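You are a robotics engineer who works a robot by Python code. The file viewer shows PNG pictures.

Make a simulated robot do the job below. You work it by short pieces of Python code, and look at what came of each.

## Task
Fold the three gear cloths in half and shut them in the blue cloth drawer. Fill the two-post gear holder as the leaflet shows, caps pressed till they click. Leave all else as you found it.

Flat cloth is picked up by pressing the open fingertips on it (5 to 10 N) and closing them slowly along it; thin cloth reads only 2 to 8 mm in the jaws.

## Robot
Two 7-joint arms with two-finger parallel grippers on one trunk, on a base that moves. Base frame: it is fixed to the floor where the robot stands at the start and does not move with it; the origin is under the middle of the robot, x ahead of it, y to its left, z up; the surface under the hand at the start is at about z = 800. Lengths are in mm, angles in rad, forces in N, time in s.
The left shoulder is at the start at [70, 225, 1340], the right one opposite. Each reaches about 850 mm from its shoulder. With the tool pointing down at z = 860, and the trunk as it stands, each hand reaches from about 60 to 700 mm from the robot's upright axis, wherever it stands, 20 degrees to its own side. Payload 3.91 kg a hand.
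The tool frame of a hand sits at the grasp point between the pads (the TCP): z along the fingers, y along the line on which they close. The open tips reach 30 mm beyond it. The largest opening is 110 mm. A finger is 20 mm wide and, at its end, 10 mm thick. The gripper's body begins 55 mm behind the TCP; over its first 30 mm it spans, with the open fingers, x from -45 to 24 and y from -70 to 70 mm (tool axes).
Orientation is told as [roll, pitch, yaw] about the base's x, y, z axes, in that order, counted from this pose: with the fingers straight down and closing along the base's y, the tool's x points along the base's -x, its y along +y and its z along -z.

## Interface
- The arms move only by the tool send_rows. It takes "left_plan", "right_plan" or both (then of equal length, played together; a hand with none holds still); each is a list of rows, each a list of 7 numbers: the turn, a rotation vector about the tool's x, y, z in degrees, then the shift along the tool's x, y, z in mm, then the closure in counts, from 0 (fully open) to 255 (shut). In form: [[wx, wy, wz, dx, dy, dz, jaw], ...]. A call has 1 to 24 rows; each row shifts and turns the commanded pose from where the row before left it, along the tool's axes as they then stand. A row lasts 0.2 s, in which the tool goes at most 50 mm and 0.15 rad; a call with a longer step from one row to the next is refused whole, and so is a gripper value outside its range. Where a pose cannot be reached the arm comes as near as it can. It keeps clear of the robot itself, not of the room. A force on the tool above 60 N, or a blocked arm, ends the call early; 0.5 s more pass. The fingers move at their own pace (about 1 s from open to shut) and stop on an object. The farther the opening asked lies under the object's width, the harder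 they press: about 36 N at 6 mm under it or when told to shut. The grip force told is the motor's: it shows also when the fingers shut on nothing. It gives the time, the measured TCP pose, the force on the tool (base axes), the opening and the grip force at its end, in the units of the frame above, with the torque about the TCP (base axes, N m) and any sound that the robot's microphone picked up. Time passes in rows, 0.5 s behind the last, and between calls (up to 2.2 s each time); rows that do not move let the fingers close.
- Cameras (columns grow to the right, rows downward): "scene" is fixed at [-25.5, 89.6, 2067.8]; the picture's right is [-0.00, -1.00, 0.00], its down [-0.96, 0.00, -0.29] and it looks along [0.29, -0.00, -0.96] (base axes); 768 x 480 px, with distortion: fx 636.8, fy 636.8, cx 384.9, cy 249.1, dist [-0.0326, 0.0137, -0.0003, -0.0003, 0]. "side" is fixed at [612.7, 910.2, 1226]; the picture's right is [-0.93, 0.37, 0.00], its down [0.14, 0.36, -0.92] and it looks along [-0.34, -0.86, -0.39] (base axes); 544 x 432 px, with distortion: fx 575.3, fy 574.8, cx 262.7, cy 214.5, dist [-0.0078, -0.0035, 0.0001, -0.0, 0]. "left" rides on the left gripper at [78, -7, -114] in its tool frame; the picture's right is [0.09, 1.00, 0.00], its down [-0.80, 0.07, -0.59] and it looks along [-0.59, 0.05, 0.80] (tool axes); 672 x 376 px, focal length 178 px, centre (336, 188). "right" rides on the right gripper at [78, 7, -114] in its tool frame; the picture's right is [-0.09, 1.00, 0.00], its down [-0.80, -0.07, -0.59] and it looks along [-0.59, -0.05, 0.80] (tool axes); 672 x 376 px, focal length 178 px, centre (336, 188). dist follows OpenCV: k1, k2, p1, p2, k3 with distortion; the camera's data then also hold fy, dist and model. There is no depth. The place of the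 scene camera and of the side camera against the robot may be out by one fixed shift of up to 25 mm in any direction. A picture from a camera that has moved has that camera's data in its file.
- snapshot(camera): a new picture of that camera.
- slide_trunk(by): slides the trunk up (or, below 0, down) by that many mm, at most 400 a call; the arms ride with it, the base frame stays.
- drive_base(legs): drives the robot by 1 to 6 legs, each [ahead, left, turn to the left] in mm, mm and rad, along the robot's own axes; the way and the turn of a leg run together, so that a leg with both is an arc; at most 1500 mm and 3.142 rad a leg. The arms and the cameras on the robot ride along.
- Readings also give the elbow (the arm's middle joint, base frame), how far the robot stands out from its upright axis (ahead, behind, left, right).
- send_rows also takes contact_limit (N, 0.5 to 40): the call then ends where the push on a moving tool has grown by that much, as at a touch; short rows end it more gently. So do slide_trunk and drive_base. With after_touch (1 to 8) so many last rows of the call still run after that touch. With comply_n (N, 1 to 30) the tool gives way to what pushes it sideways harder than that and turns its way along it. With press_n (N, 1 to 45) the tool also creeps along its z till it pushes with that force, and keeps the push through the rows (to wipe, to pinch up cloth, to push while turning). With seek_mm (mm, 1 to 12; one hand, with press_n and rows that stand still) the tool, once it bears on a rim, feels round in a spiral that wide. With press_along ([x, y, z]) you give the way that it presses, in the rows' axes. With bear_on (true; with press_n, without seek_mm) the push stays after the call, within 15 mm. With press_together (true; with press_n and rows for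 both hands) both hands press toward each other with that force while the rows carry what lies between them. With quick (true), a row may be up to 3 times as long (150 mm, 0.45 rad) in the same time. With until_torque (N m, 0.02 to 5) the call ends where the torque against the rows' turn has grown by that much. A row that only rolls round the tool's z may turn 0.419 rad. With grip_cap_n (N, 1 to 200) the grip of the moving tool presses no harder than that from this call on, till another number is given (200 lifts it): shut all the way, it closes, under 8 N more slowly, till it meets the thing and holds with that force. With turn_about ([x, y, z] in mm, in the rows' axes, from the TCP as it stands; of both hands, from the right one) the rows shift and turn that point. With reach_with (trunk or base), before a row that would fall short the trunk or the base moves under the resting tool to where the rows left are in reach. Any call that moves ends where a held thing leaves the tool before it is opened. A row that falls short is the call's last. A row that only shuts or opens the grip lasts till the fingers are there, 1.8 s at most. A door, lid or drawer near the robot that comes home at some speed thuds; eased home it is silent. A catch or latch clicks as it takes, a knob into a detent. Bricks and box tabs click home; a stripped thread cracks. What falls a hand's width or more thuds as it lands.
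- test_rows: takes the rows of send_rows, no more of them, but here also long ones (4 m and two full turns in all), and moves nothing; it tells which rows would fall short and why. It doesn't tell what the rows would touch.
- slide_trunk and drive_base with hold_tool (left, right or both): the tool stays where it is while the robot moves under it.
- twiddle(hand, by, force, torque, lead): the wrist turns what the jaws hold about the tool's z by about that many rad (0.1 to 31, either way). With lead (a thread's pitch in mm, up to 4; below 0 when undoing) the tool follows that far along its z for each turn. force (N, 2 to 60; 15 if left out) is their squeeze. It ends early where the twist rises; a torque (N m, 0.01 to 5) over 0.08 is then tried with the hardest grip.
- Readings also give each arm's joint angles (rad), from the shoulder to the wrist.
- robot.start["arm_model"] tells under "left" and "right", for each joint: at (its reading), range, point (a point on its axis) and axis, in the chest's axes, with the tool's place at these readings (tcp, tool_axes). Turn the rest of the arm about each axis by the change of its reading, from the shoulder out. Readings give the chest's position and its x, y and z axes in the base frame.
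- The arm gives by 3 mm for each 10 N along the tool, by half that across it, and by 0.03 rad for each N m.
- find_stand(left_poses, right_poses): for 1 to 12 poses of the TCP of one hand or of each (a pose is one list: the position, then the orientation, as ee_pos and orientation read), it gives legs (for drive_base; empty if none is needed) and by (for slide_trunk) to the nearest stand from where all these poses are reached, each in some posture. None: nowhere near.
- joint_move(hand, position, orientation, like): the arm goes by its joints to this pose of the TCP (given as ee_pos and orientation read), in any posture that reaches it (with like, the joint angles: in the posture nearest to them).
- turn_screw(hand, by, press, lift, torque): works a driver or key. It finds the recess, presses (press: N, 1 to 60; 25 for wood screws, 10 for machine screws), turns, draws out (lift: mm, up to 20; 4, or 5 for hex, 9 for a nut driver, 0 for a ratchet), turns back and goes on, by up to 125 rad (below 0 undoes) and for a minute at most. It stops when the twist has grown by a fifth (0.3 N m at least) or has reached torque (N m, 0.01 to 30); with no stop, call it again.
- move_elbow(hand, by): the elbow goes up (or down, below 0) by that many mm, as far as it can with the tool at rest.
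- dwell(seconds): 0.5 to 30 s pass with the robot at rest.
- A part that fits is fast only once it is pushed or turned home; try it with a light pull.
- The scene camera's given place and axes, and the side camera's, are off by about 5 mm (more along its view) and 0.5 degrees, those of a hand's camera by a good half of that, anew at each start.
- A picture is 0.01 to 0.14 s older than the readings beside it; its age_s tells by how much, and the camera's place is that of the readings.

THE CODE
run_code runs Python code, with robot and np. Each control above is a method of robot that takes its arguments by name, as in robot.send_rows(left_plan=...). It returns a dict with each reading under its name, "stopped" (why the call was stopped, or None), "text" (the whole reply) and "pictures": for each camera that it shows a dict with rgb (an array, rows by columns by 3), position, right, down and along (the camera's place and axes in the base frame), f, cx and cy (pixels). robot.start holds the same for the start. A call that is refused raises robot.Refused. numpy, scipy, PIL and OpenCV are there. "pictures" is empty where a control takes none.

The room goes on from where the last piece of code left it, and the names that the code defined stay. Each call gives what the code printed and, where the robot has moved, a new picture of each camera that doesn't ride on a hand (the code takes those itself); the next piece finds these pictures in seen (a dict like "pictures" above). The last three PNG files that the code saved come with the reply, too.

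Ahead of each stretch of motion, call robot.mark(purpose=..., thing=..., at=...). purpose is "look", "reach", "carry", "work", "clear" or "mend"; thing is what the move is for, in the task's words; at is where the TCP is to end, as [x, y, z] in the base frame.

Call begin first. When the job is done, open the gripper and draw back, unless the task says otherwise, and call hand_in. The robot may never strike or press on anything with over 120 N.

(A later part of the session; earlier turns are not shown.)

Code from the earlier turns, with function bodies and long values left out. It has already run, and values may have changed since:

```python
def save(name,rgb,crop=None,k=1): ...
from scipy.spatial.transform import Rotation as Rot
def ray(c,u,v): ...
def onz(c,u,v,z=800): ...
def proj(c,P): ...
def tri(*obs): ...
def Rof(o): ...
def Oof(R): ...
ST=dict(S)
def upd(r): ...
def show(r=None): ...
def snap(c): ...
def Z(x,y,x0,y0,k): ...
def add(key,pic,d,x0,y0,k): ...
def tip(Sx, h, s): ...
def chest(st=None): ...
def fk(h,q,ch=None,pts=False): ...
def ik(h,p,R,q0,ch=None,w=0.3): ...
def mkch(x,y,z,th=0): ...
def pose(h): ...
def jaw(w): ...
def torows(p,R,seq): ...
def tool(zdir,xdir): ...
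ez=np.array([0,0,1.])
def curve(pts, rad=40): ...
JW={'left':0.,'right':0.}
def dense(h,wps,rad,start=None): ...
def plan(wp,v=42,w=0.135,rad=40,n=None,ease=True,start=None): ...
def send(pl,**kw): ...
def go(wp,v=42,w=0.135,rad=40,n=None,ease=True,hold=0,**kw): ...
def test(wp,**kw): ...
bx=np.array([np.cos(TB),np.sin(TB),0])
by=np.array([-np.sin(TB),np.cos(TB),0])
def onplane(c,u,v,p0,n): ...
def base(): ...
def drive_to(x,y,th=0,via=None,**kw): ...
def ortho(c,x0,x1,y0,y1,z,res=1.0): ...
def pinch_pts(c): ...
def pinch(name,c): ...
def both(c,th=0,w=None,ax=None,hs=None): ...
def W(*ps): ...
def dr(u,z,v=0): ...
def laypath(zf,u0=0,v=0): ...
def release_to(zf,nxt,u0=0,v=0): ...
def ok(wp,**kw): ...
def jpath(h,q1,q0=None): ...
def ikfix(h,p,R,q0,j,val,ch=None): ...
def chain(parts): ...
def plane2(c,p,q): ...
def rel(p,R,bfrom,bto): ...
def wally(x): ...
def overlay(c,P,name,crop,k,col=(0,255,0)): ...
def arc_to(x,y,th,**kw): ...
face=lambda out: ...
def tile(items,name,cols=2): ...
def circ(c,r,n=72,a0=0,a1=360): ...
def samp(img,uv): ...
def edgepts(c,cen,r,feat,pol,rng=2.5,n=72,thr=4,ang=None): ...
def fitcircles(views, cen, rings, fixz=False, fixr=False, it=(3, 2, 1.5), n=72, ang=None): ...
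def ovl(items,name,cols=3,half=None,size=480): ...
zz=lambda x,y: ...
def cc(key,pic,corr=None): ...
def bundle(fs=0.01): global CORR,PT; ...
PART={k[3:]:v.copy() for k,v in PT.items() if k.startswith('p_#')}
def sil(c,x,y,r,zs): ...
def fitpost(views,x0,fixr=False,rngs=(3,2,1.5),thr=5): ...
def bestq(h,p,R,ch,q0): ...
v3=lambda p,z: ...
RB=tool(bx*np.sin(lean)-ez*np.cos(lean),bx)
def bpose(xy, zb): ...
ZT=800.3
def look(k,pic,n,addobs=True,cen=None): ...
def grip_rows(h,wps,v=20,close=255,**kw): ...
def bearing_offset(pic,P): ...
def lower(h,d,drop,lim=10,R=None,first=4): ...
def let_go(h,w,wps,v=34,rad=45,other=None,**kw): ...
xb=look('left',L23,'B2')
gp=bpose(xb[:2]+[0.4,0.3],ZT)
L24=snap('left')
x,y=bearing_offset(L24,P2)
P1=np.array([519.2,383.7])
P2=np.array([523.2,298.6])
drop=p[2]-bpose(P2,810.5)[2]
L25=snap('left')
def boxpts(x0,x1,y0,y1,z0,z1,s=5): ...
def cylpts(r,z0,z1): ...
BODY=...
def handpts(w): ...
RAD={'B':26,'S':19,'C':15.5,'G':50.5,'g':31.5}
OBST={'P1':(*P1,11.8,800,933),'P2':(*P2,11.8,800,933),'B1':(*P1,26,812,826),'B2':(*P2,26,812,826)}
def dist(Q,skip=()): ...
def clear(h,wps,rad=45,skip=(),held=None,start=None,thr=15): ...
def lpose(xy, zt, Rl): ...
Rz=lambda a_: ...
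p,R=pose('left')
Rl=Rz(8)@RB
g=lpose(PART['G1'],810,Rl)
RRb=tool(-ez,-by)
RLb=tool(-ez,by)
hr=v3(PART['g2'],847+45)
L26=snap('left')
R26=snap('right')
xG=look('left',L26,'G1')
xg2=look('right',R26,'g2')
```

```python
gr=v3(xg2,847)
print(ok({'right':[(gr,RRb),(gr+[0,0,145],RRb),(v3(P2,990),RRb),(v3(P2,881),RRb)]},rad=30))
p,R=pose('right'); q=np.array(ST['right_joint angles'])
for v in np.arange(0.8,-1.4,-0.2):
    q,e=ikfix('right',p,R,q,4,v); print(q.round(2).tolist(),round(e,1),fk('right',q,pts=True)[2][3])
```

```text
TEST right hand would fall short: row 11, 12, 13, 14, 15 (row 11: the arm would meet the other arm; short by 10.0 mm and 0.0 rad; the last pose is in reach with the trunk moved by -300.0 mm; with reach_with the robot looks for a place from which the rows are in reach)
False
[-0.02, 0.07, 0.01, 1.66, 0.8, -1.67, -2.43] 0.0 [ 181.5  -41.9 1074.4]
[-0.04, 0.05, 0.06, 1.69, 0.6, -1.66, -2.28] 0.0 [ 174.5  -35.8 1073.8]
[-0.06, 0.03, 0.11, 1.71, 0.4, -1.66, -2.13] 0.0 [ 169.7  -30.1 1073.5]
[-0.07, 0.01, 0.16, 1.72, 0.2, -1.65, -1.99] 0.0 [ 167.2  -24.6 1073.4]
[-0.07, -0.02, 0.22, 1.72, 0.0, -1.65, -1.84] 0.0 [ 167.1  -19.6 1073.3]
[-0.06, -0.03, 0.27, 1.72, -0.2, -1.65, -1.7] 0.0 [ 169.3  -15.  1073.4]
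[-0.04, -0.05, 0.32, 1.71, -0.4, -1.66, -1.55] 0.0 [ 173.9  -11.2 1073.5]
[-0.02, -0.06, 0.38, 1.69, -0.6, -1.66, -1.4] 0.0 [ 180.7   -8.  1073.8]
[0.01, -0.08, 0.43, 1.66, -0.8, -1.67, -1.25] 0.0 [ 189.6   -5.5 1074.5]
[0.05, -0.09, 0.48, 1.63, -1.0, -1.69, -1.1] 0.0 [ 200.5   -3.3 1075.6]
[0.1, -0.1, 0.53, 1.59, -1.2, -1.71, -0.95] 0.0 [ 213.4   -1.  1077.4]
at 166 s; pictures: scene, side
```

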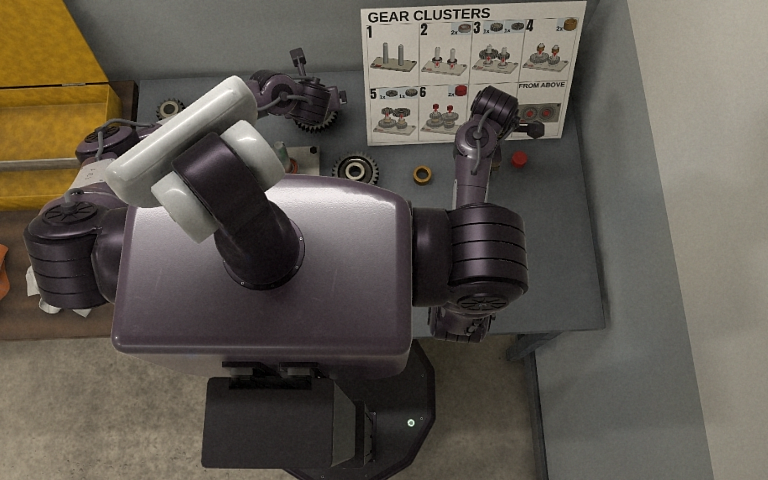

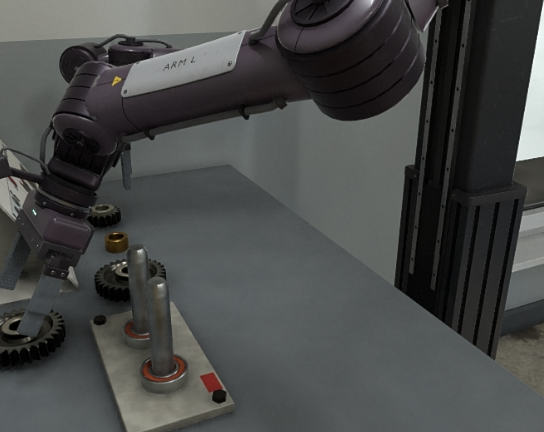

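```python
qr=np.array(ST['right_joint angles']); ql=np.array([0.9,0.4,-1.4,1.3,-1.1,-0.5,0.3])
for st in[(95,280,0.22),(95,280,0.3),(95,270,0.36)]:
    ch=mkch(st[0]+3,st[1],1374,st[2]); print(st)
    for nm,p in[('P2hi',v3(P2,990)),('P2lo',v3(P2,881)),('P2cap',v3(P2,950)),('C2',v3(PART['C2'],836)),('G2',v3(PART['G2'],842))]:
        q,e=bestq('right',p,RRb,ch,qr); print(' R',nm,q.round(2).tolist(),round(e))
    for nm,p,R in[('g1',v3(PART['g1'],842),RLb),('g1lean',lpose(PART['g1'],810,RB),RB),('P1hi',v3(P1,990),RLb),('P1lean',lpose(P1,836,RB),RB),('C1',v3(PART['C1'],836),RLb)]:
        q,e=bestq('left',p,R,ch,ql if R is RLb else np.array(ST['left_joint angles'])); print(' L',nm,q.round(2).tolist(),round(e))
```

```text
(95, 280, 0.22)
 R P2hi [0.05, -0.02, -0.41, 1.86, 0.0, -1.91, -0.99] 3
 R P2lo [0.06, -0.0, -0.56, 1.55, 0.69, -1.62, -1.53] 0
 R P2cap [0.11, 0.09, -0.6, 1.75, 0.56, -1.83, -1.35] 0
 R C2 [0.13, 0.14, 0.87, 1.27, 0.14, -1.47, -2.42] 0
 R G2 [-0.19, -0.02, -0.14, 1.69, 0.59, -1.49, -1.86] 0
 L g1 [1.26, -0.03, -2.57, 0.5, -0.66, 0.57, 0.82] 8
 L g1lean [0.86, 0.52, -1.48, 1.12, -0.43, -0.49, -1.56] 0
 L P1hi [1.36, 0.25, -1.7, 1.52, -1.38, -0.19, 1.09] 0
 L P1lean [0.8, 0.47, -1.69, 1.64, -0.4, -1.02, -1.24] 0
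 L C1 [0.8, 0.71, -1.4, 1.45, -1.12, -0.5, 0.4] 0
(95, 280, 0.3)
 R P2hi [-0.01, 0.0, -0.33, 1.93, 0.0, -1.91, -0.99] 4
 R P2lo [0.01, 0.04, -0.5, 1.62, 0.7, -1.63, -1.53] 0
 R P2cap [0.05, 0.13, -0.54, 1.81, 0.57, -1.84, -1.33] 0
 R C2 [0.1, 0.14, 0.99, 1.3, 0.14, -1.47, -2.45] 0
 R G2 [-0.24, -0.04, -0.05, 1.74, 0.6, -1.49, -1.88] 0
 L g1 [1.27, -0.1, -2.57, 0.49, -0.64, 0.54, 0.81] 20
 L g1lean [0.89, 0.4, -1.5, 1.02, -0.44, -0.47, -1.59] 0
 L P1hi [1.36, 0.14, -1.7, 1.43, -1.38, -0.18, 1.04] 0
 L P1lean [0.81, 0.39, -1.7, 1.59, -0.42, -1.0, -1.28] 0
 L C1 [0.84, 0.6, -1.42, 1.37, -1.14, -0.51, 0.36] 0
(95, 270, 0.36)
 R P2hi [-0.04, 0.01, -0.3, 1.95, 0.0, -1.91, -0.97] 4
 R P2lo [-0.01, 0.05, -0.47, 1.65, 0.72, -1.63, -1.51] 0
 R P2cap [0.03, 0.15, -0.51, 1.84, 0.58, -1.84, -1.31] 0
 R C2 [0.07, 0.11, 1.07, 1.34, 0.14, -1.48, -2.47] 0
 R G2 [-0.27, -0.05, -0.01, 1.77, 0.61, -1.48, -1.88] 0
 L g1 [1.27, -0.14, -2.57, 0.49, -0.63, 0.52, 0.79] 29
 L g1lean [0.91, 0.31, -1.51, 0.93, -0.45, -0.42, -1.63] 0
 L P1hi [1.36, 0.08, -1.71, 1.38, -1.38, -0.17, 0.98] 0
 L P1lean [0.82, 0.35, -1.7, 1.56, -0.42, -0.97, -1.32] 0
 L C1 [0.86, 0.53, -1.43, 1.31, -1.15, -0.5, 0.31] 0
at 166 s; pictures: none, as the robot has not moved
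```

```python
S4=np.array([95,280,0.2])
g=lpose(xG[:2]+[0.2,0.2],809,Rl); gr=v3(xg2[:2]+[-0.2,0.1],847)
pl,_=plan({'left':[(g+[0,0,25],Rl,110),(g,Rl,110)],'right':[(gr+[0,0,25],RRb,82),(gr,RRb,82)]},v=14,rad=10)
for k in pl: pl[k]+=[[0,0,0,0,0,0,255]]
robot.mark(purpose='reach',thing='large gear and small gear',at=g.tolist())
r=send(pl); show()
L27=snap('left'); R27=snap('right'); tile([(L27,(236,90,436,230),4),(R27,(236,90,436,230),4)],'b.png')
GRIP={'left':pose('left'),'right':pose('right')}
```

```text
>> left joints allow a turn about the tool's z of: [2.967, -3.142] | right joints allow a turn about the tool's z of: [2.094, -3.142]
t 168.7 stopped None base [99.5, 209.0, -0.004] chest [102.6, 206.5, 1374.2]
left [649.1, 242.4, 834.8] [0.002, 0.541, -2.953] F [0.1, -0.5, 2.5] w 97.5 g 36.5 q [0.785, 0.248, -1.454, 1.131, -0.469, -0.96, -1.157] el [379.0, 486.0, 1167.0]
right [519.0, -96.8, 846.1] [0.002, -0.002, 1.62] F [0.7, -0.8, -0.2] w 60.3 g 36.2 q [-0.054, -0.026, 0.162, 1.587, 0.353, -1.524, -2.138] el [170.0, -13.0, 1074.0]
at 169 s; pictures: scene, side, b.png
```

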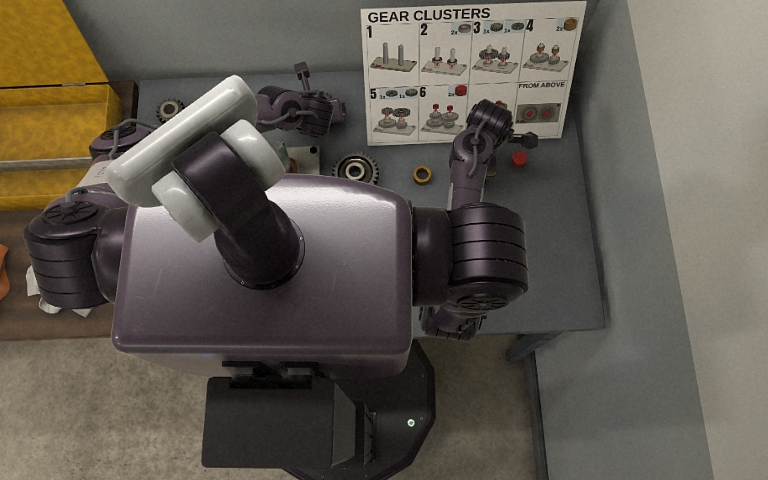

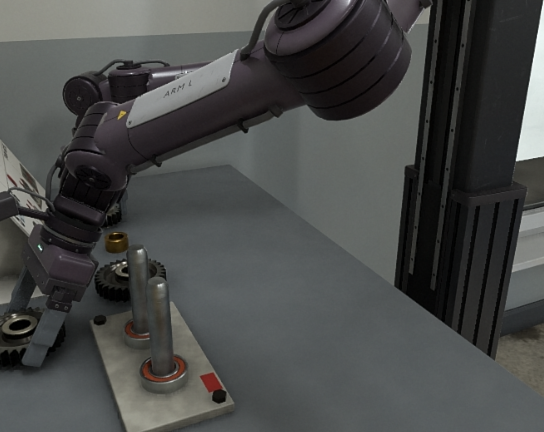

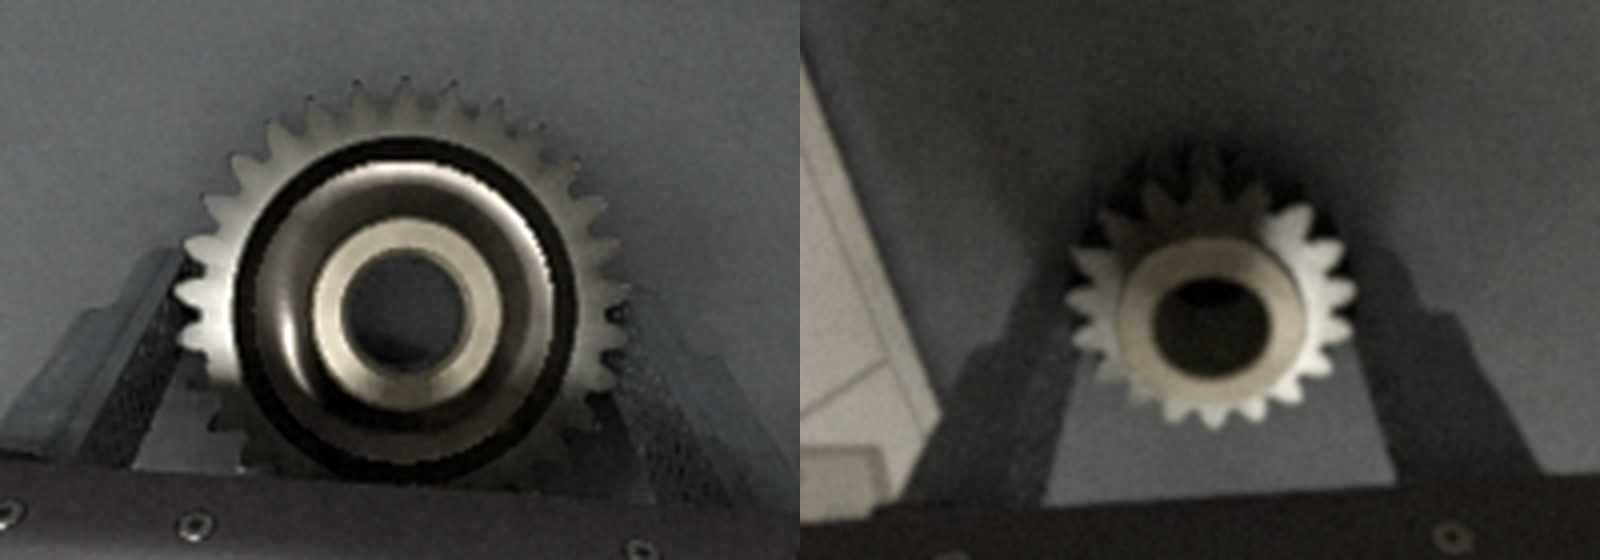

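```python
hv=lpose(P1,809+146,RB); tl=rel(hv,RB,S4,base())
p,R=pose('left'); pr,Rr=pose('right')
trr=(pr+[-40,30,146],Rz(-np.degrees(0.2))@RRb)
wp={'left':[(p+[0,0,146],R),tl],'right':[(pr+[-5,0,110],RRb),trr]}
heldG=lambda p,R,c_,r_:(np.vstack([circ([*c_,z],r_,48) for z in(805,826)]+[circ([*c_,800.3],20,24)])-p)@R
clear('left',wp['left'],rad=50,skip=('G1',),held=(97.5,heldG(p,R,xG[:2],50.5)),thr=30)
if ok(wp,rad=50):
    robot.mark(purpose='carry',thing='large gear',at=hv.tolist())
    r=go(wp,v=24,rad=50); show()
    if not r['stopped'] and ST['left_width']>94 and ST['right_width']>57:
        arc_to(*S4); show()
L28=snap('left'); R28=snap('right'); tile([(L28,(236,90,436,230),4),(R28,(236,90,436,230),4)],'b.png')
```

```text
left close: {'P2': 19.8}
>> left joints allow a turn about the tool's z of: [3.316, -5.76] | right joints allow a turn about the tool's z of: [0.873, -1.571]
t 171.9 stopped None base [99.5, 209.0, -0.004] chest [102.6, 206.5, 1374.0]
left [522.8, 226.6, 980.5] [-0.002, 0.539, 2.981] F [1.6, 0.9, -6.0] w 97.5 g 35.7 q [0.555, 0.466, -1.072, 1.925, -1.134, -1.276, -1.026] el [322.0, 551.0, 1145.0]
right [479.3, -65.9, 992.5] [0.0, 0.0, 1.415] F [1.4, -2.5, -5.1] w 60.3 g 35.9 q [-0.168, 0.192, -0.049, 2.094, 0.501, -1.953, -1.805] el [137.0, -74.0, 1080.0]
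t 173.6 stopped None base [94.0, 276.2, 0.209] chest [97.7, 281.0, 1374.0]
left [505.4, 387.2, 980.4] [-0.002, 0.541, -3.093] F [-1.2, 1.2, -4.9] w 97.5 g 36.2 q [0.557, 0.468, -1.073, 1.923, -1.131, -1.274, -1.028] el [242.0, 662.0, 1145.0]
right [522.6, 91.8, 993.2] [-0.002, 0.002, 1.623] F [1.4, -1.1, -4.4] w 60.3 g 36.2 q [-0.168, 0.194, -0.049, 2.094, 0.501, -1.953, -1.805] el [190.0, 12.0, 1080.0]
at 174 s; pictures: scene, side, b.png
```

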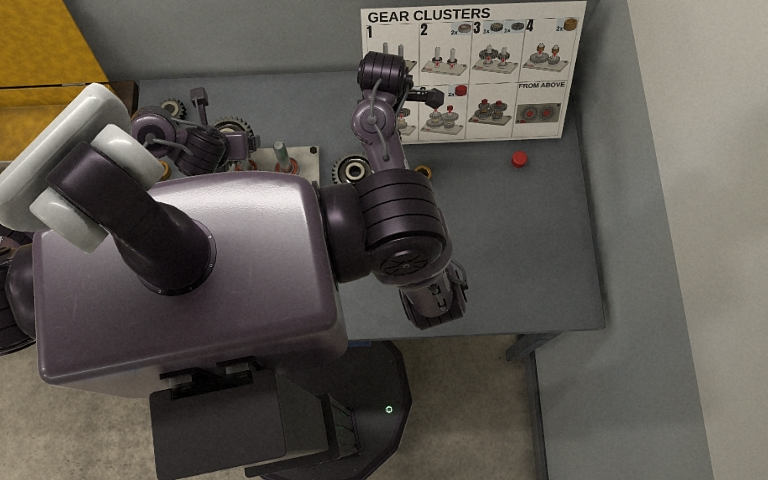

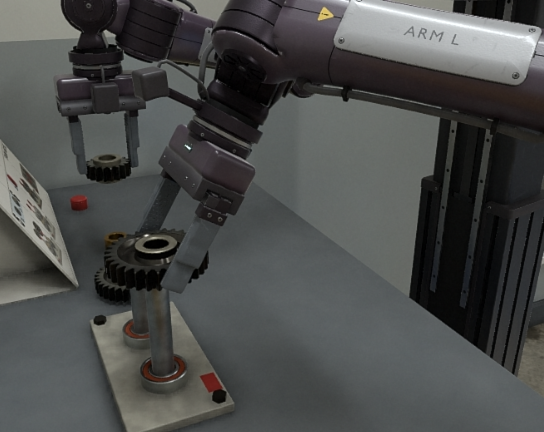

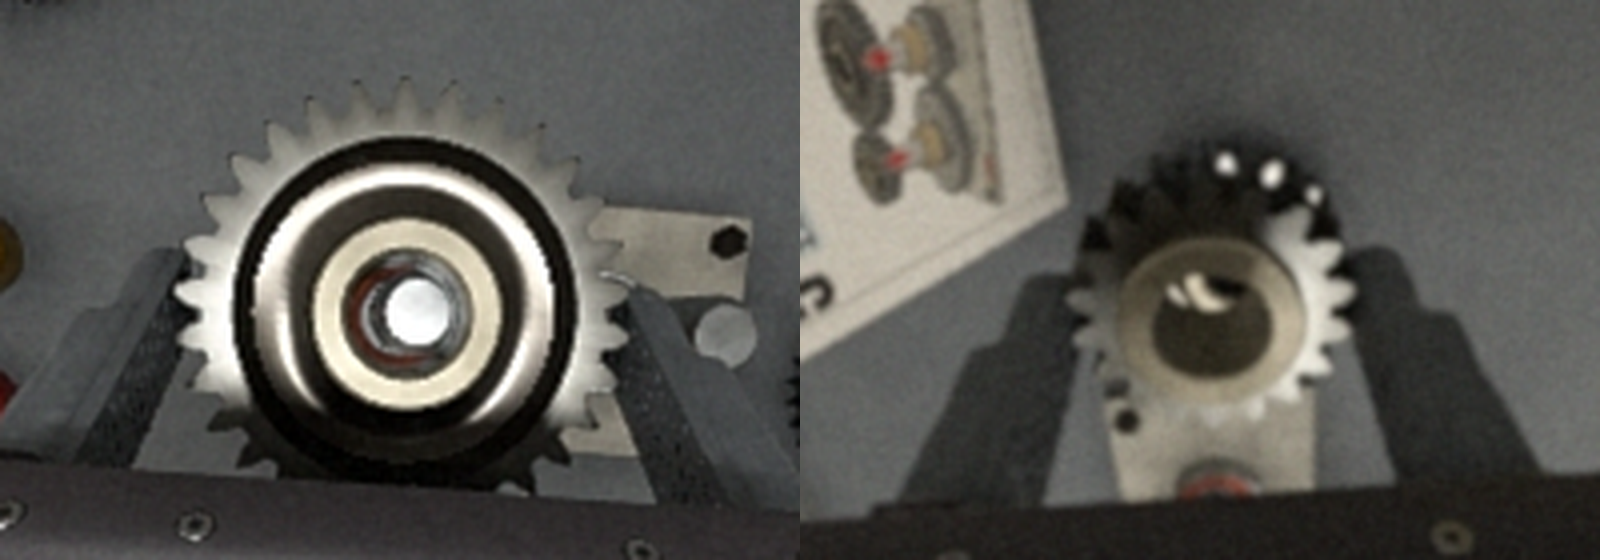

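```python
def lean_offset(pic,P,top,rings,h='left'):
    c=cc(h,pic); p,R=pose(h); f=R[:,2]*[1,1,0]; f/=np.linalg.norm(f); T=p+30*R[:,2]-3*f
    x,e,m=fitcircles([c],v3(T,T[2]+top),rings,fixz=True)
    y,e2,m2=fitcircles([c],v3(P,933),[(8.8,'gray',-1)],fixz=True)
    print('part',x,round(e,2),m,'post',y,round(e2,2),m2,'d',(y[:2]-x[:2]).round(2).tolist(),'in hand',x[:3]-T)
    ovl([(c,[circ(x[:3],r_,48) for r_ in x[3:]]+[circ(y[:3],y[3],36)])],'a.png',1,size=600)
    return x,y
x,y=lean_offset(L28,P1,21.5,[(19.8,'gray',-1),(13.5,'gray',1)])
d=y[:2]-x[:2]
if np.linalg.norm(y[:2]-P1)<2 and np.linalg.norm(d)<6:
    p,R=pose('left'); tgt=lpose(P1,833.2,RB)
    JW['left']=jaw(97.5); clear('left',[(tgt,RB)],thr=30); JW['left']=255
    robot.mark(purpose='carry',thing='large gear',at=tgt.tolist())
    r=lower('left',d,p[2]-tgt[2],lim=14,first=7); show()
    p,R=pose('left'); print('underside z',(p+30*R[:,2])[2]-8.7)
    L29=snap('left'); save('b.png',L29['rgb'],k=2)
```

```text
part [517.3 387.8 976.2  19.5  13.9] 0.1 147 post [518.8 383.1 933.    8.6] 0.12 74 d [1.47, -4.73] in hand [-0.5 -0.  21.5]
left close: {'P1': 8.6, 'P2': 9.7, 'B1': 23.1, 'B2': 2.3}
>> left joints allow a turn about the tool's z of: [2.967, -4.014]
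t 179.1 stopped None base [94.0, 276.0, 0.209] chest [97.0, 279.8, 1374.1]
left [507.2, 382.0, 861.8] [0.0, 0.543, -3.091] F [0.1, 3.6, 6.0] w 97.5 g 36.2 q [0.799, 0.48, -1.686, 1.658, -0.394, -1.038, -1.239] el [283.0, 672.0, 1181.1]
right [522.3, 90.7, 992.9] [-0.002, 0.0, 1.621] F [-1.3, -1.2, -4.9] w 60.3 g 36.1 q [-0.168, 0.192, -0.049, 2.093, 0.501, -1.951, -1.806] el [190.0, 12.0, 1080.0]
underside z 827.4151275195107
at 179 s; pictures: scene, side, a.png, b.png
```

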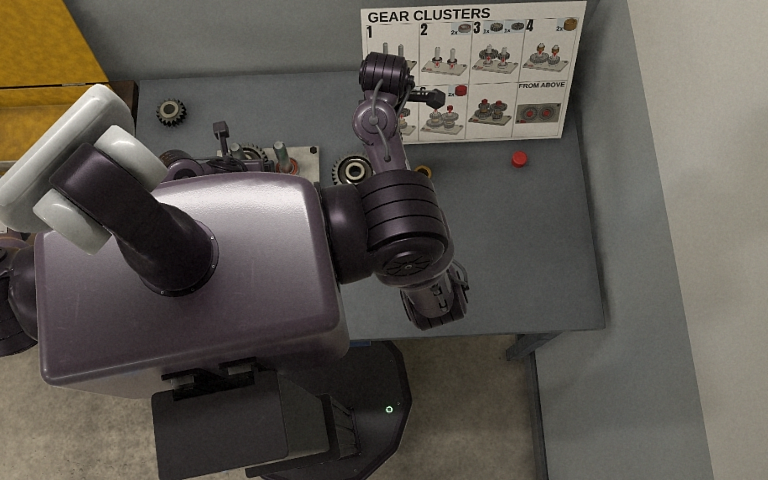

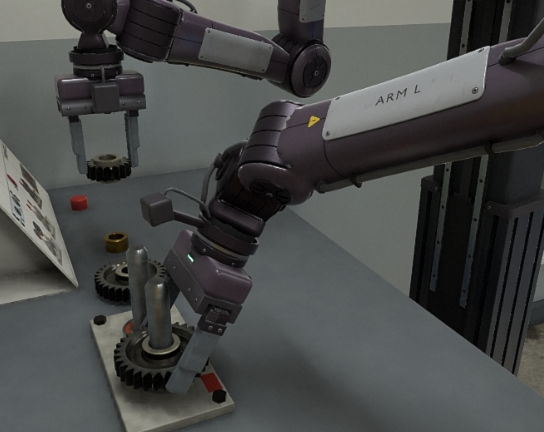

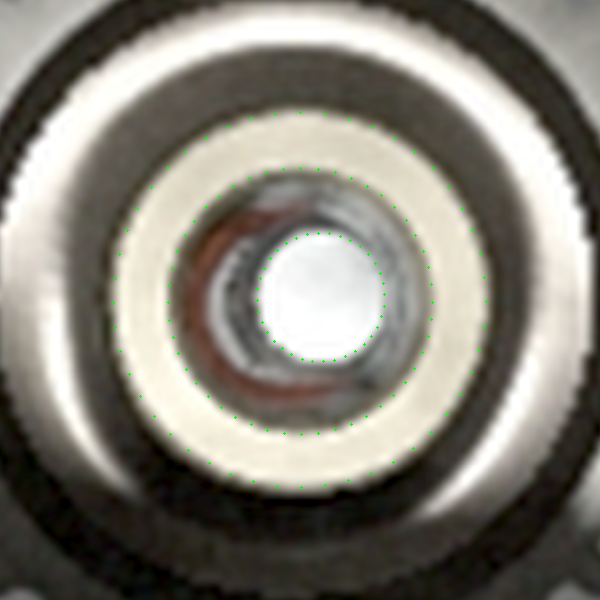

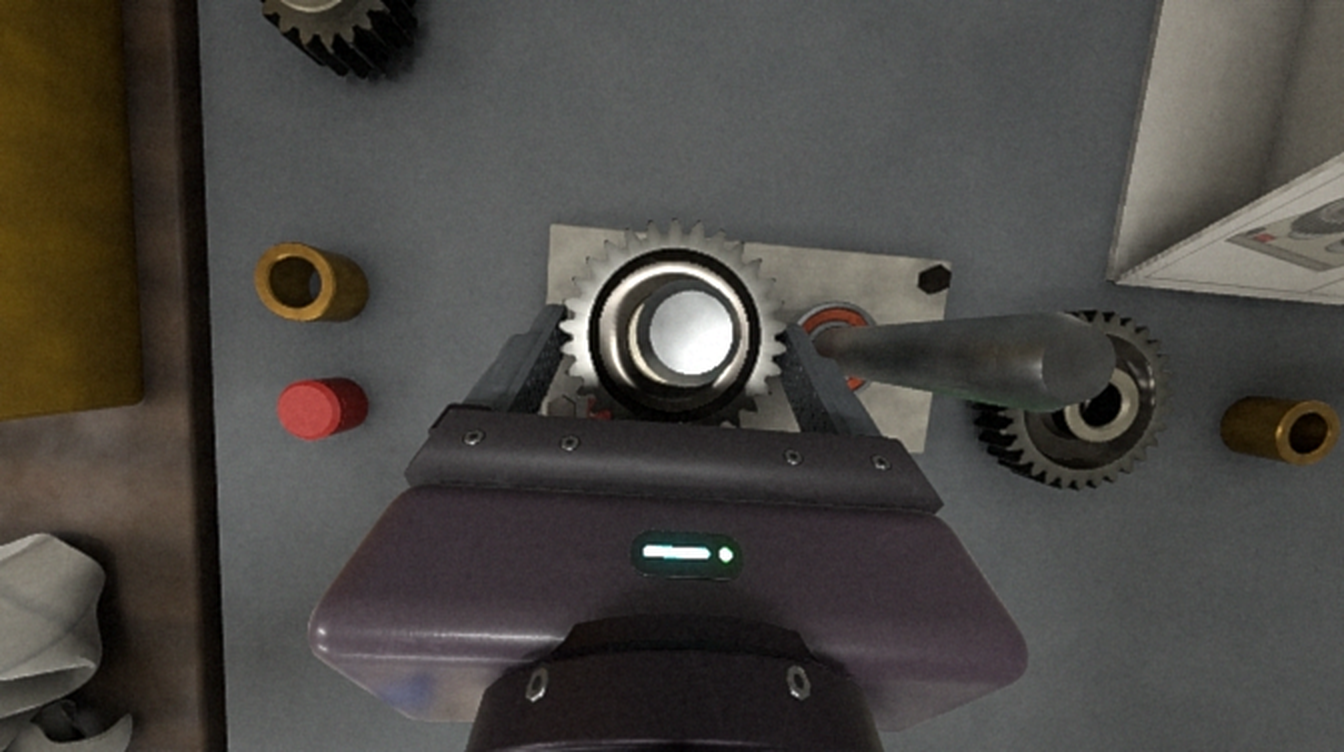

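```python
OBST['B1']=(*P1,26,812,827); OBST['B2']=(*P2,26,812,827); OBST['G1']=(*P1,50.5,832,853); OBST['G1h']=(*P1,20,827,858); del OBST['g2']
p,R=pose('left'); pr,Rr=pose('right')
hov=lpose(PART['S1'],807.5+42,RB)
wl=[(v3(p,980),RB,104),(v3(hov,965)+[0,-40,0],RB,58),(hov,RB,56)]
wr=[(pr,RRb),(v3(P2,991)+[0,-25,0],RRb),(v3(P2,989),RRb)]
JW['left']=jaw(106); clear('left',wl+[(hov-[0,0,42],RB,56)],rad=40)
robot.mark(purpose='carry',thing='small gear',at=v3(P2,989).tolist())
r=let_go('left',106,wl,v=30,rad=40,other={'right':wr}); show()
L30=snap('left'); R30=snap('right'); save('b.png',L30['rgb'],k=2); save('c.png',R30['rgb'],(256,100,416,220),7)
xs1=look('left',L30,'S1')
```

```text
left close: {'P1': 8.2, 'P2': 4.4, 'B2': 11.9, 'S1': 9.0, 'G1': 1.3}
>> left joints allow a turn about the tool's z of: [2.094, -5.061] | right joints allow a turn about the tool's z of: [0.349, -2.094]
t 184.5 stopped None base [94.0, 275.9, 0.209] chest [97.3, 281.4, 1373.5]
left [510.8, 569.3, 871.8] [0.002, 0.539, -3.095] F [-1.1, 1.6, 0.9] w 57.4 g 0.0 q [0.611, 0.949, -1.368, 1.765, -0.333, -0.721, -1.585] el [178.0, 764.0, 1220.0]
right [522.8, 298.8, 989.5] [-0.002, 0.0, 1.621] F [1.4, -1.5, -3.1] w 60.3 g 35.8 q [0.147, 0.103, -0.607, 1.843, 0.475, -1.939, -1.267] el [270.0, 66.0, 1080.0]
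S1 left [522.7 569.6 820.2  19.   12.6] d [-0.3 -0.4] 0.1 147
at 185 s; pictures: scene, side, b.png, c.png
```

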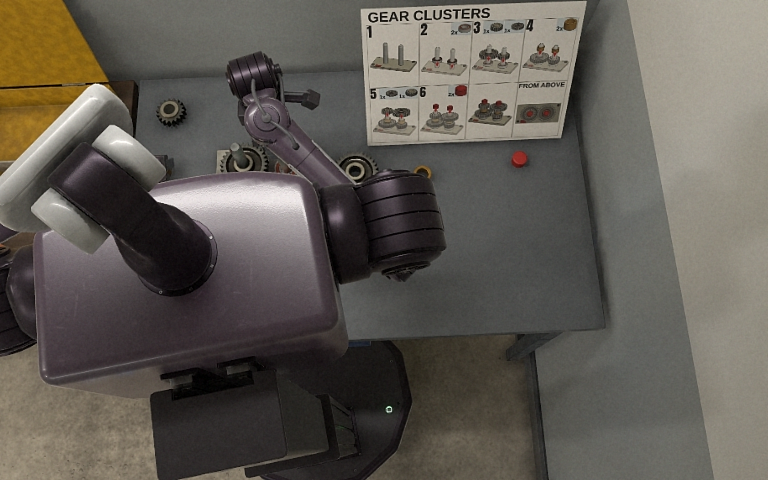

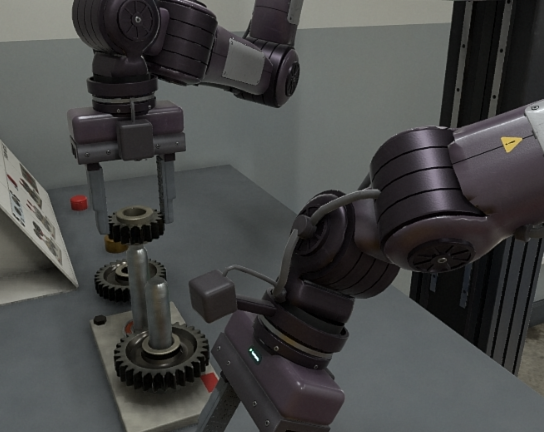

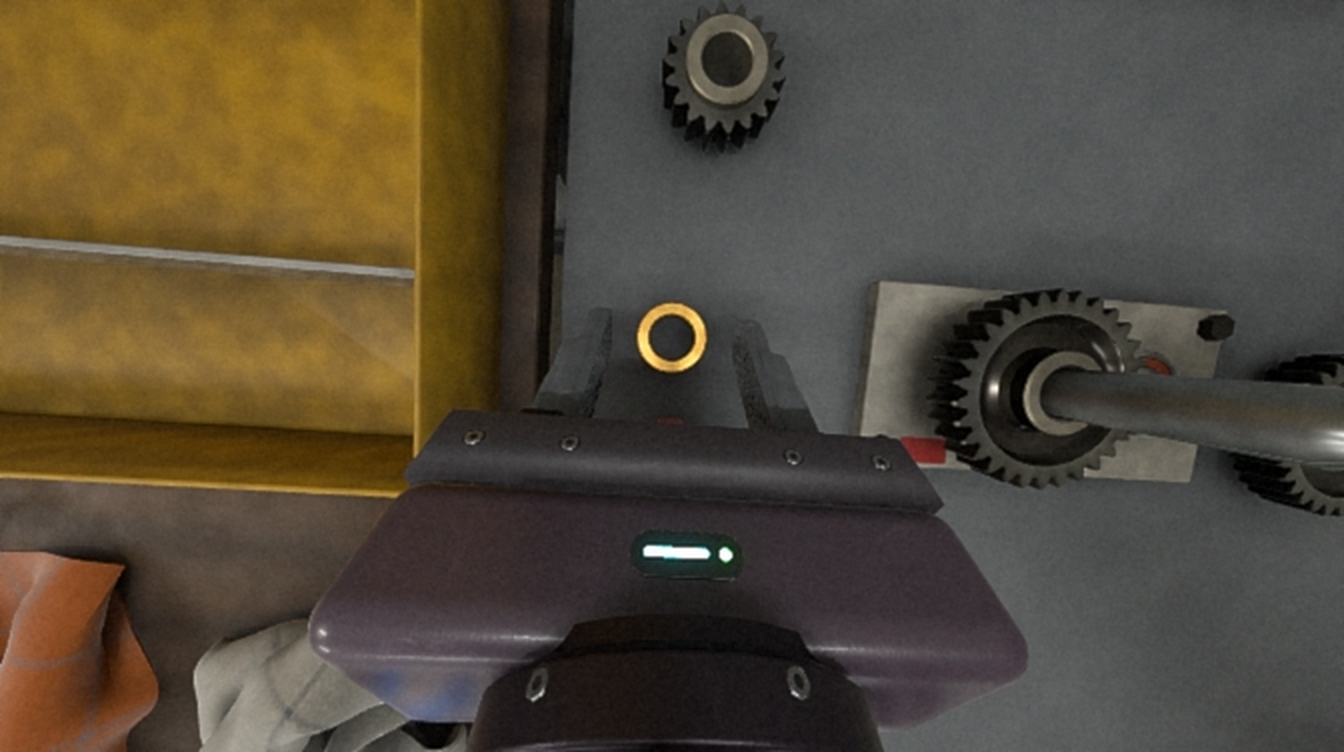

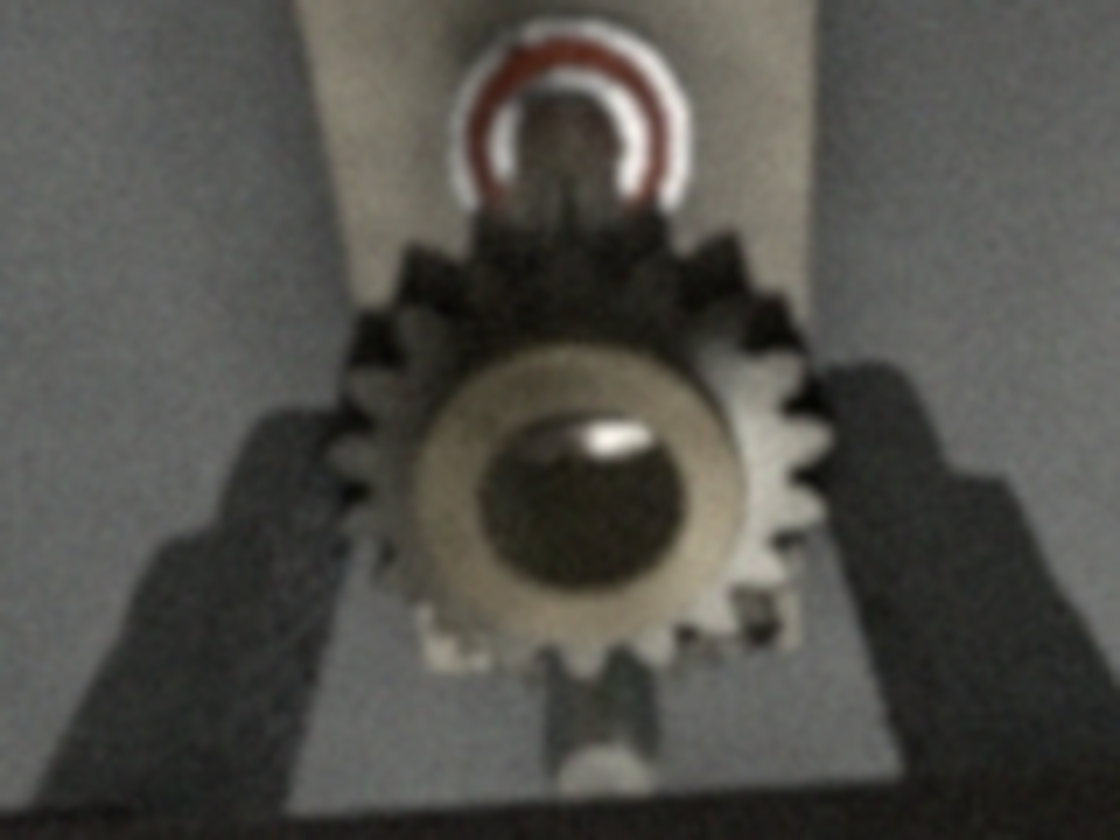

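```python
c=cc('right',R30); pr,Rr=pose('right'); zt=pr[2]-846.1+830.5
x,e,m=fitcircles([c],v3(pr,zt),[(19.8,'gray',-1),(12.3,'gray',1)],fixz=True); print('hub',x,e,m)
x1,e,m=fitcircles([c],v3(pr,zt),[(12.3,'gray',1)],fixz=True); print('bore',x1,e,m)
y,e,m=fitcircles([c],v3(P2,826.5),[(22.2,'red',-1),(16.8,'red',1)],fixz=True,ang=lambda P:P[:,1]<P2[1]+10); print('bearing',y,e,m)
b=cc('side',seen['side'])
xs,e,m=fitcircles([b],v3(pr,zt),[(19.8,'gray',-1),(12.3,'gray',1)],fixz=True); print('side hub',xs,e)
ys,e,m=fitcircles([b],v3(P2,933),[(8.4,'gray',-1)],fixz=True,it=(1.5,1.5)); print('side post',ys,e)
print(tri((c,*proj(c,x[:3])[0]),(b,*proj(b,xs[:3])[0])))
ovl([(c,[circ(x[:3],r_,48) for r_ in x[3:]]+[circ(y[:3],r_,48) for r_ in y[3:]]),(b,[circ(xs[:3],19.8,36),circ(v3(P2,933),8.4,24)]+sil(b,*P2,11.7,np.linspace(880,925,10)))],'a.png',2,size=700)
```

```text
hub [521.6 298.3 973.9  20.2  12.6] 0.22174244749347333 116
bore [521.6 298.3 973.9  12.5] 0.16925840863950742 70
bearing [523.5 299.1 826.5  21.7  17. ] 0.21882060848115864 99
side hub [521.4 296.5 973.9  20.3  12.5] 0.2965847575368421
side post [523.3 301.2 933.    9.7] 0.2638655924782408
(array([521.6, 297.9, 974.5]), [0.0, 0.0])
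at 185 s; pictures: a.png
```

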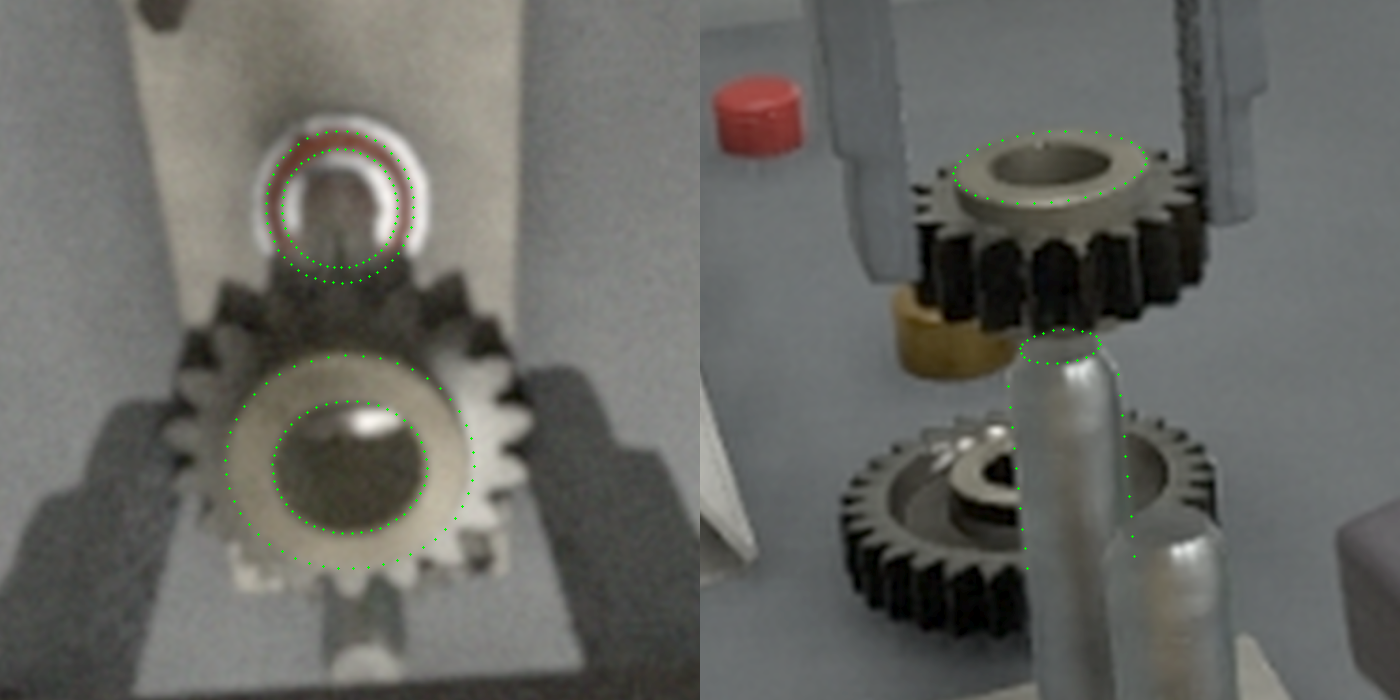

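```python
pr,Rr=pose('right')
print(ok({'right':[(v3(P2,879),RRb)]}))
robot.mark(purpose='carry',thing='small gear',at=v3(P2,880).tolist())
r=lower('right',[1.7,0.8],pr[2]-879.6,lim=12,first=5); show()
R31=snap('right'); save('c.png',R31['rgb'],k=2)
```

```text
True
>> right joints allow a turn about the tool's z of: [5.236, -3.142]
t 189.5 stopped None base [94.0, 275.9, 0.209] chest [97.2, 281.6, 1373.5]
left [510.9, 569.3, 871.8] [0.004, 0.539, -3.095] F [-1.2, 1.5, 1.1] w 57.4 g 0.2 q [0.611, 0.949, -1.368, 1.765, -0.333, -0.721, -1.583] el [179.0, 764.0, 1220.0]
right [524.6, 299.1, 878.7] [-0.002, 0.002, 1.621] F [0.8, -1.4, -4.0] w 60.3 g 36.3 q [0.04, 0.0, -0.513, 1.58, 0.436, -1.613, -1.339] el [234.0, 88.0, 1075.0]
at 190 s; pictures: scene, side, c.png
```

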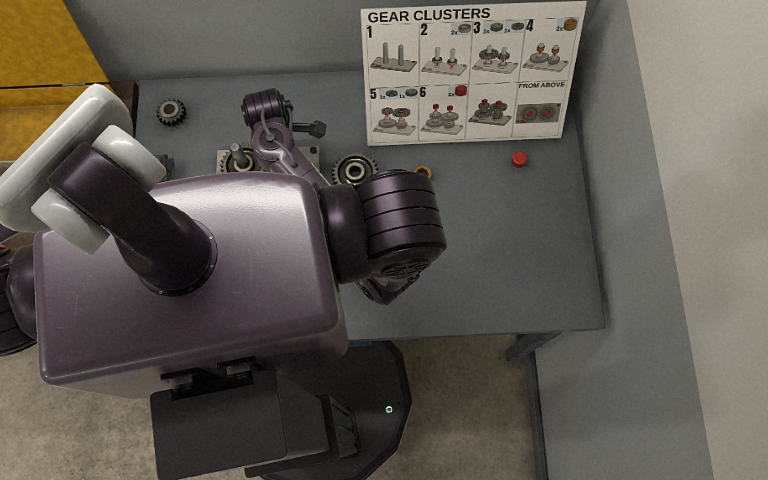

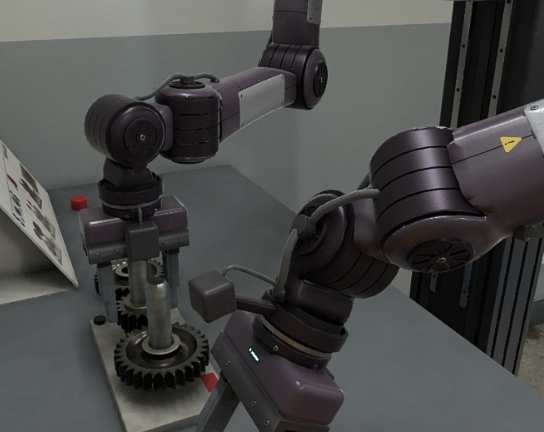

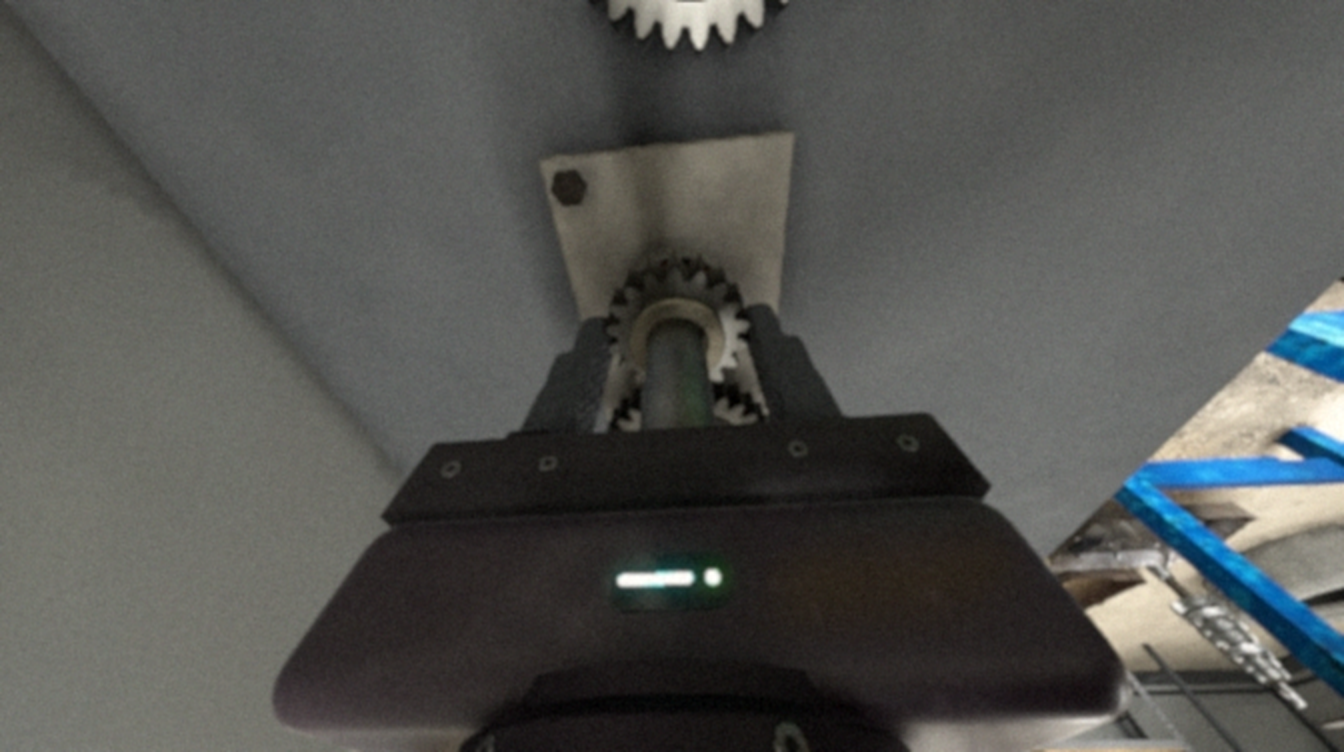

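```python
OBST['g2']=(*P2,31.5,832,853); OBST['g2h']=(*P2,20,827,858)
pr,Rr=pose('right'); hr=v3(PART['S2'],837+42)
gl=lpose(xs1[:2]+[0.2,0.1],807.5,RB)
wr=[(v3(pr,915),RRb,70),(v3(hr,905)+[0,60,0],RRb,58),(hr,RRb,56)]
JW['right']=jaw(72); clear('right',wr,rad=25)
wp={'right':wr,'left':[(gl+[0,0,24],RB,56),(gl,RB,56)]}
if ok(wp,rad=25):
    pl,_=plan(wp,v=32,rad=25)
    pl['right_plan']=[[0,0,0,0,0,0,jaw(72)]]*2+pl['right_plan']+[[0,0,0,0,0,0,jaw(56)]]
    pl['left_plan']=[[0,0,0,0,0,0,JW['left']]]*2+pl['left_plan']+[[0,0,0,0,0,0,255]]
    robot.mark(purpose='reach',thing='spacers',at=hr.tolist())
    r=send(pl); show()
    L32=snap('left'); R32=snap('right'); tile([(L32,(236,90,436,230),4),(R32,(236,90,436,230),4)],'b.png')
    xs2=look('right',R32,'S2')
```

```text
right close: {'P2': 8.7, 'g2': 4.6, 'g2h': 14.3}
>> left joints allow a turn about the tool's z of: [2.094, -4.712] | right joints allow a turn about the tool's z of: [1.92, -2.269]
t 194.3 stopped None base [94.0, 275.9, 0.209] chest [96.6, 280.4, 1373.5]
left [510.5, 569.2, 833.6] [-0.002, 0.539, -3.093] F [0.3, -0.5, 1.2] w 36.7 g 35.7 q [0.585, 0.881, -1.417, 1.641, -0.222, -0.679, -1.651] el [185.0, 752.0, 1204.0]
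right [512.7, 13.2, 879.3] [0.004, 0.0, 1.62] F [0.3, -0.9, 0.4] w 56.1 g 0.0 q [-0.222, -0.061, 0.314, 1.838, 0.3, -1.611, -2.033] el [158.0, 75.0, 1077.0]
S2 right [512.6  13.7 820.2  19.2  12. ] d [ 0.5 -0. ] 0.23 147
at 194 s; pictures: scene, side, b.png
```

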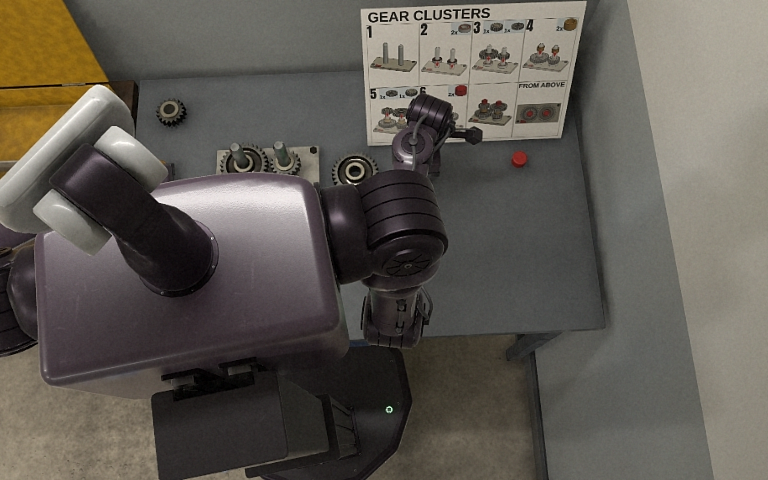

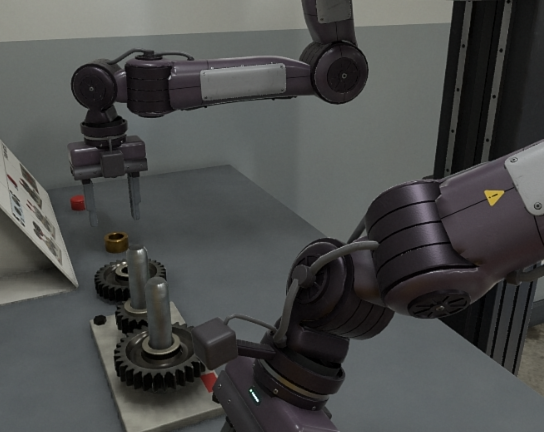

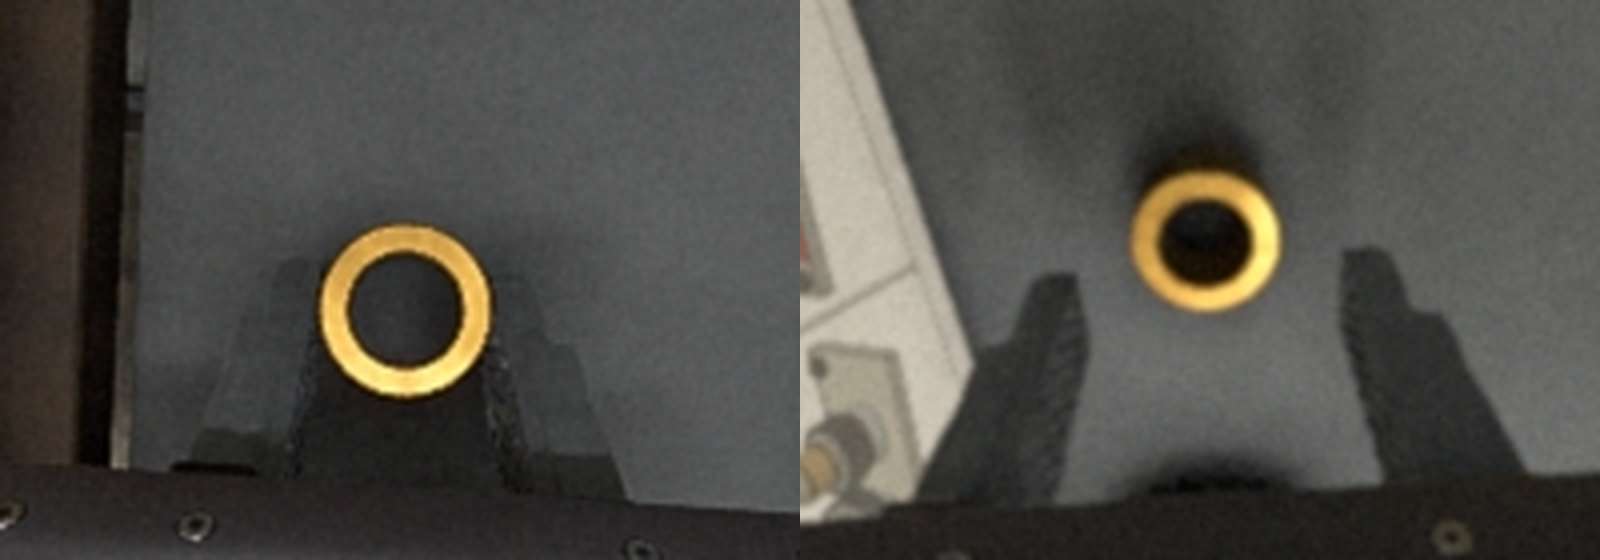

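```python
del OBST['S1']
p,R=pose('left'); hv=lpose(P1+[-0.3,-0.4],948.2,RB); gr=v3(xs2[:2],837)
wp={'left':[(p+[0,-20,146],RB),(hv,RB)],'right':[(gr+[0,0,24],RRb,56),(gr,RRb,56)]}
JW['left']=jaw(37); clear('left',wp['left'],rad=60); JW['left']=255
if ok(wp,rad=60):
    pl,_=plan(wp,v=32,rad=60); pl['left_plan']+=[[0,0,0,0,0,0,255]]; pl['right_plan']+=[[0,0,0,0,0,0,255]]
    robot.mark(purpose='carry',thing='spacer',at=hv.tolist())
    r=send(pl); show(); zS2=pose('right')[0][2]
    L33=snap('left'); R33=snap('right')
    x,y=lean_offset(L33,P1,12.7,[(19,'warm',-1),(12.6,'warm',1)])
```

```text
left close: {'P1': 10.3}
>> left joints allow a turn about the tool's z of: [3.316, -5.76] | right joints allow a turn about the tool's z of: [1.745, -3.142]
t 198.9 stopped None base [94.0, 275.9, 0.209] chest [96.6, 279.5, 1373.5]
left [506.2, 382.9, 973.2] [-0.004, 0.539, -3.093] F [0.2, 2.1, -0.8] w 36.7 g 35.6 q [0.641, 0.476, -1.176, 1.899, -1.11, -1.234, -0.958] el [258.0, 667.0, 1158.0]
right [512.6, 12.9, 837.2] [-0.002, -0.002, 1.62] F [0.3, -1.0, 1.8] w 37.0 g 35.3 q [-0.199, -0.103, 0.354, 1.714, 0.267, -1.485, -2.049] el [163.0, 88.0, 1077.0]
part [519.  383.6 960.2  19.   12.7] 0.17 147 post [519.  383.3 933.    8.9] 0.09 74 d [0.01, -0.28] in hand [ 0.5 -0.  12.7]
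at 199 s; pictures: scene, side, a.png
```

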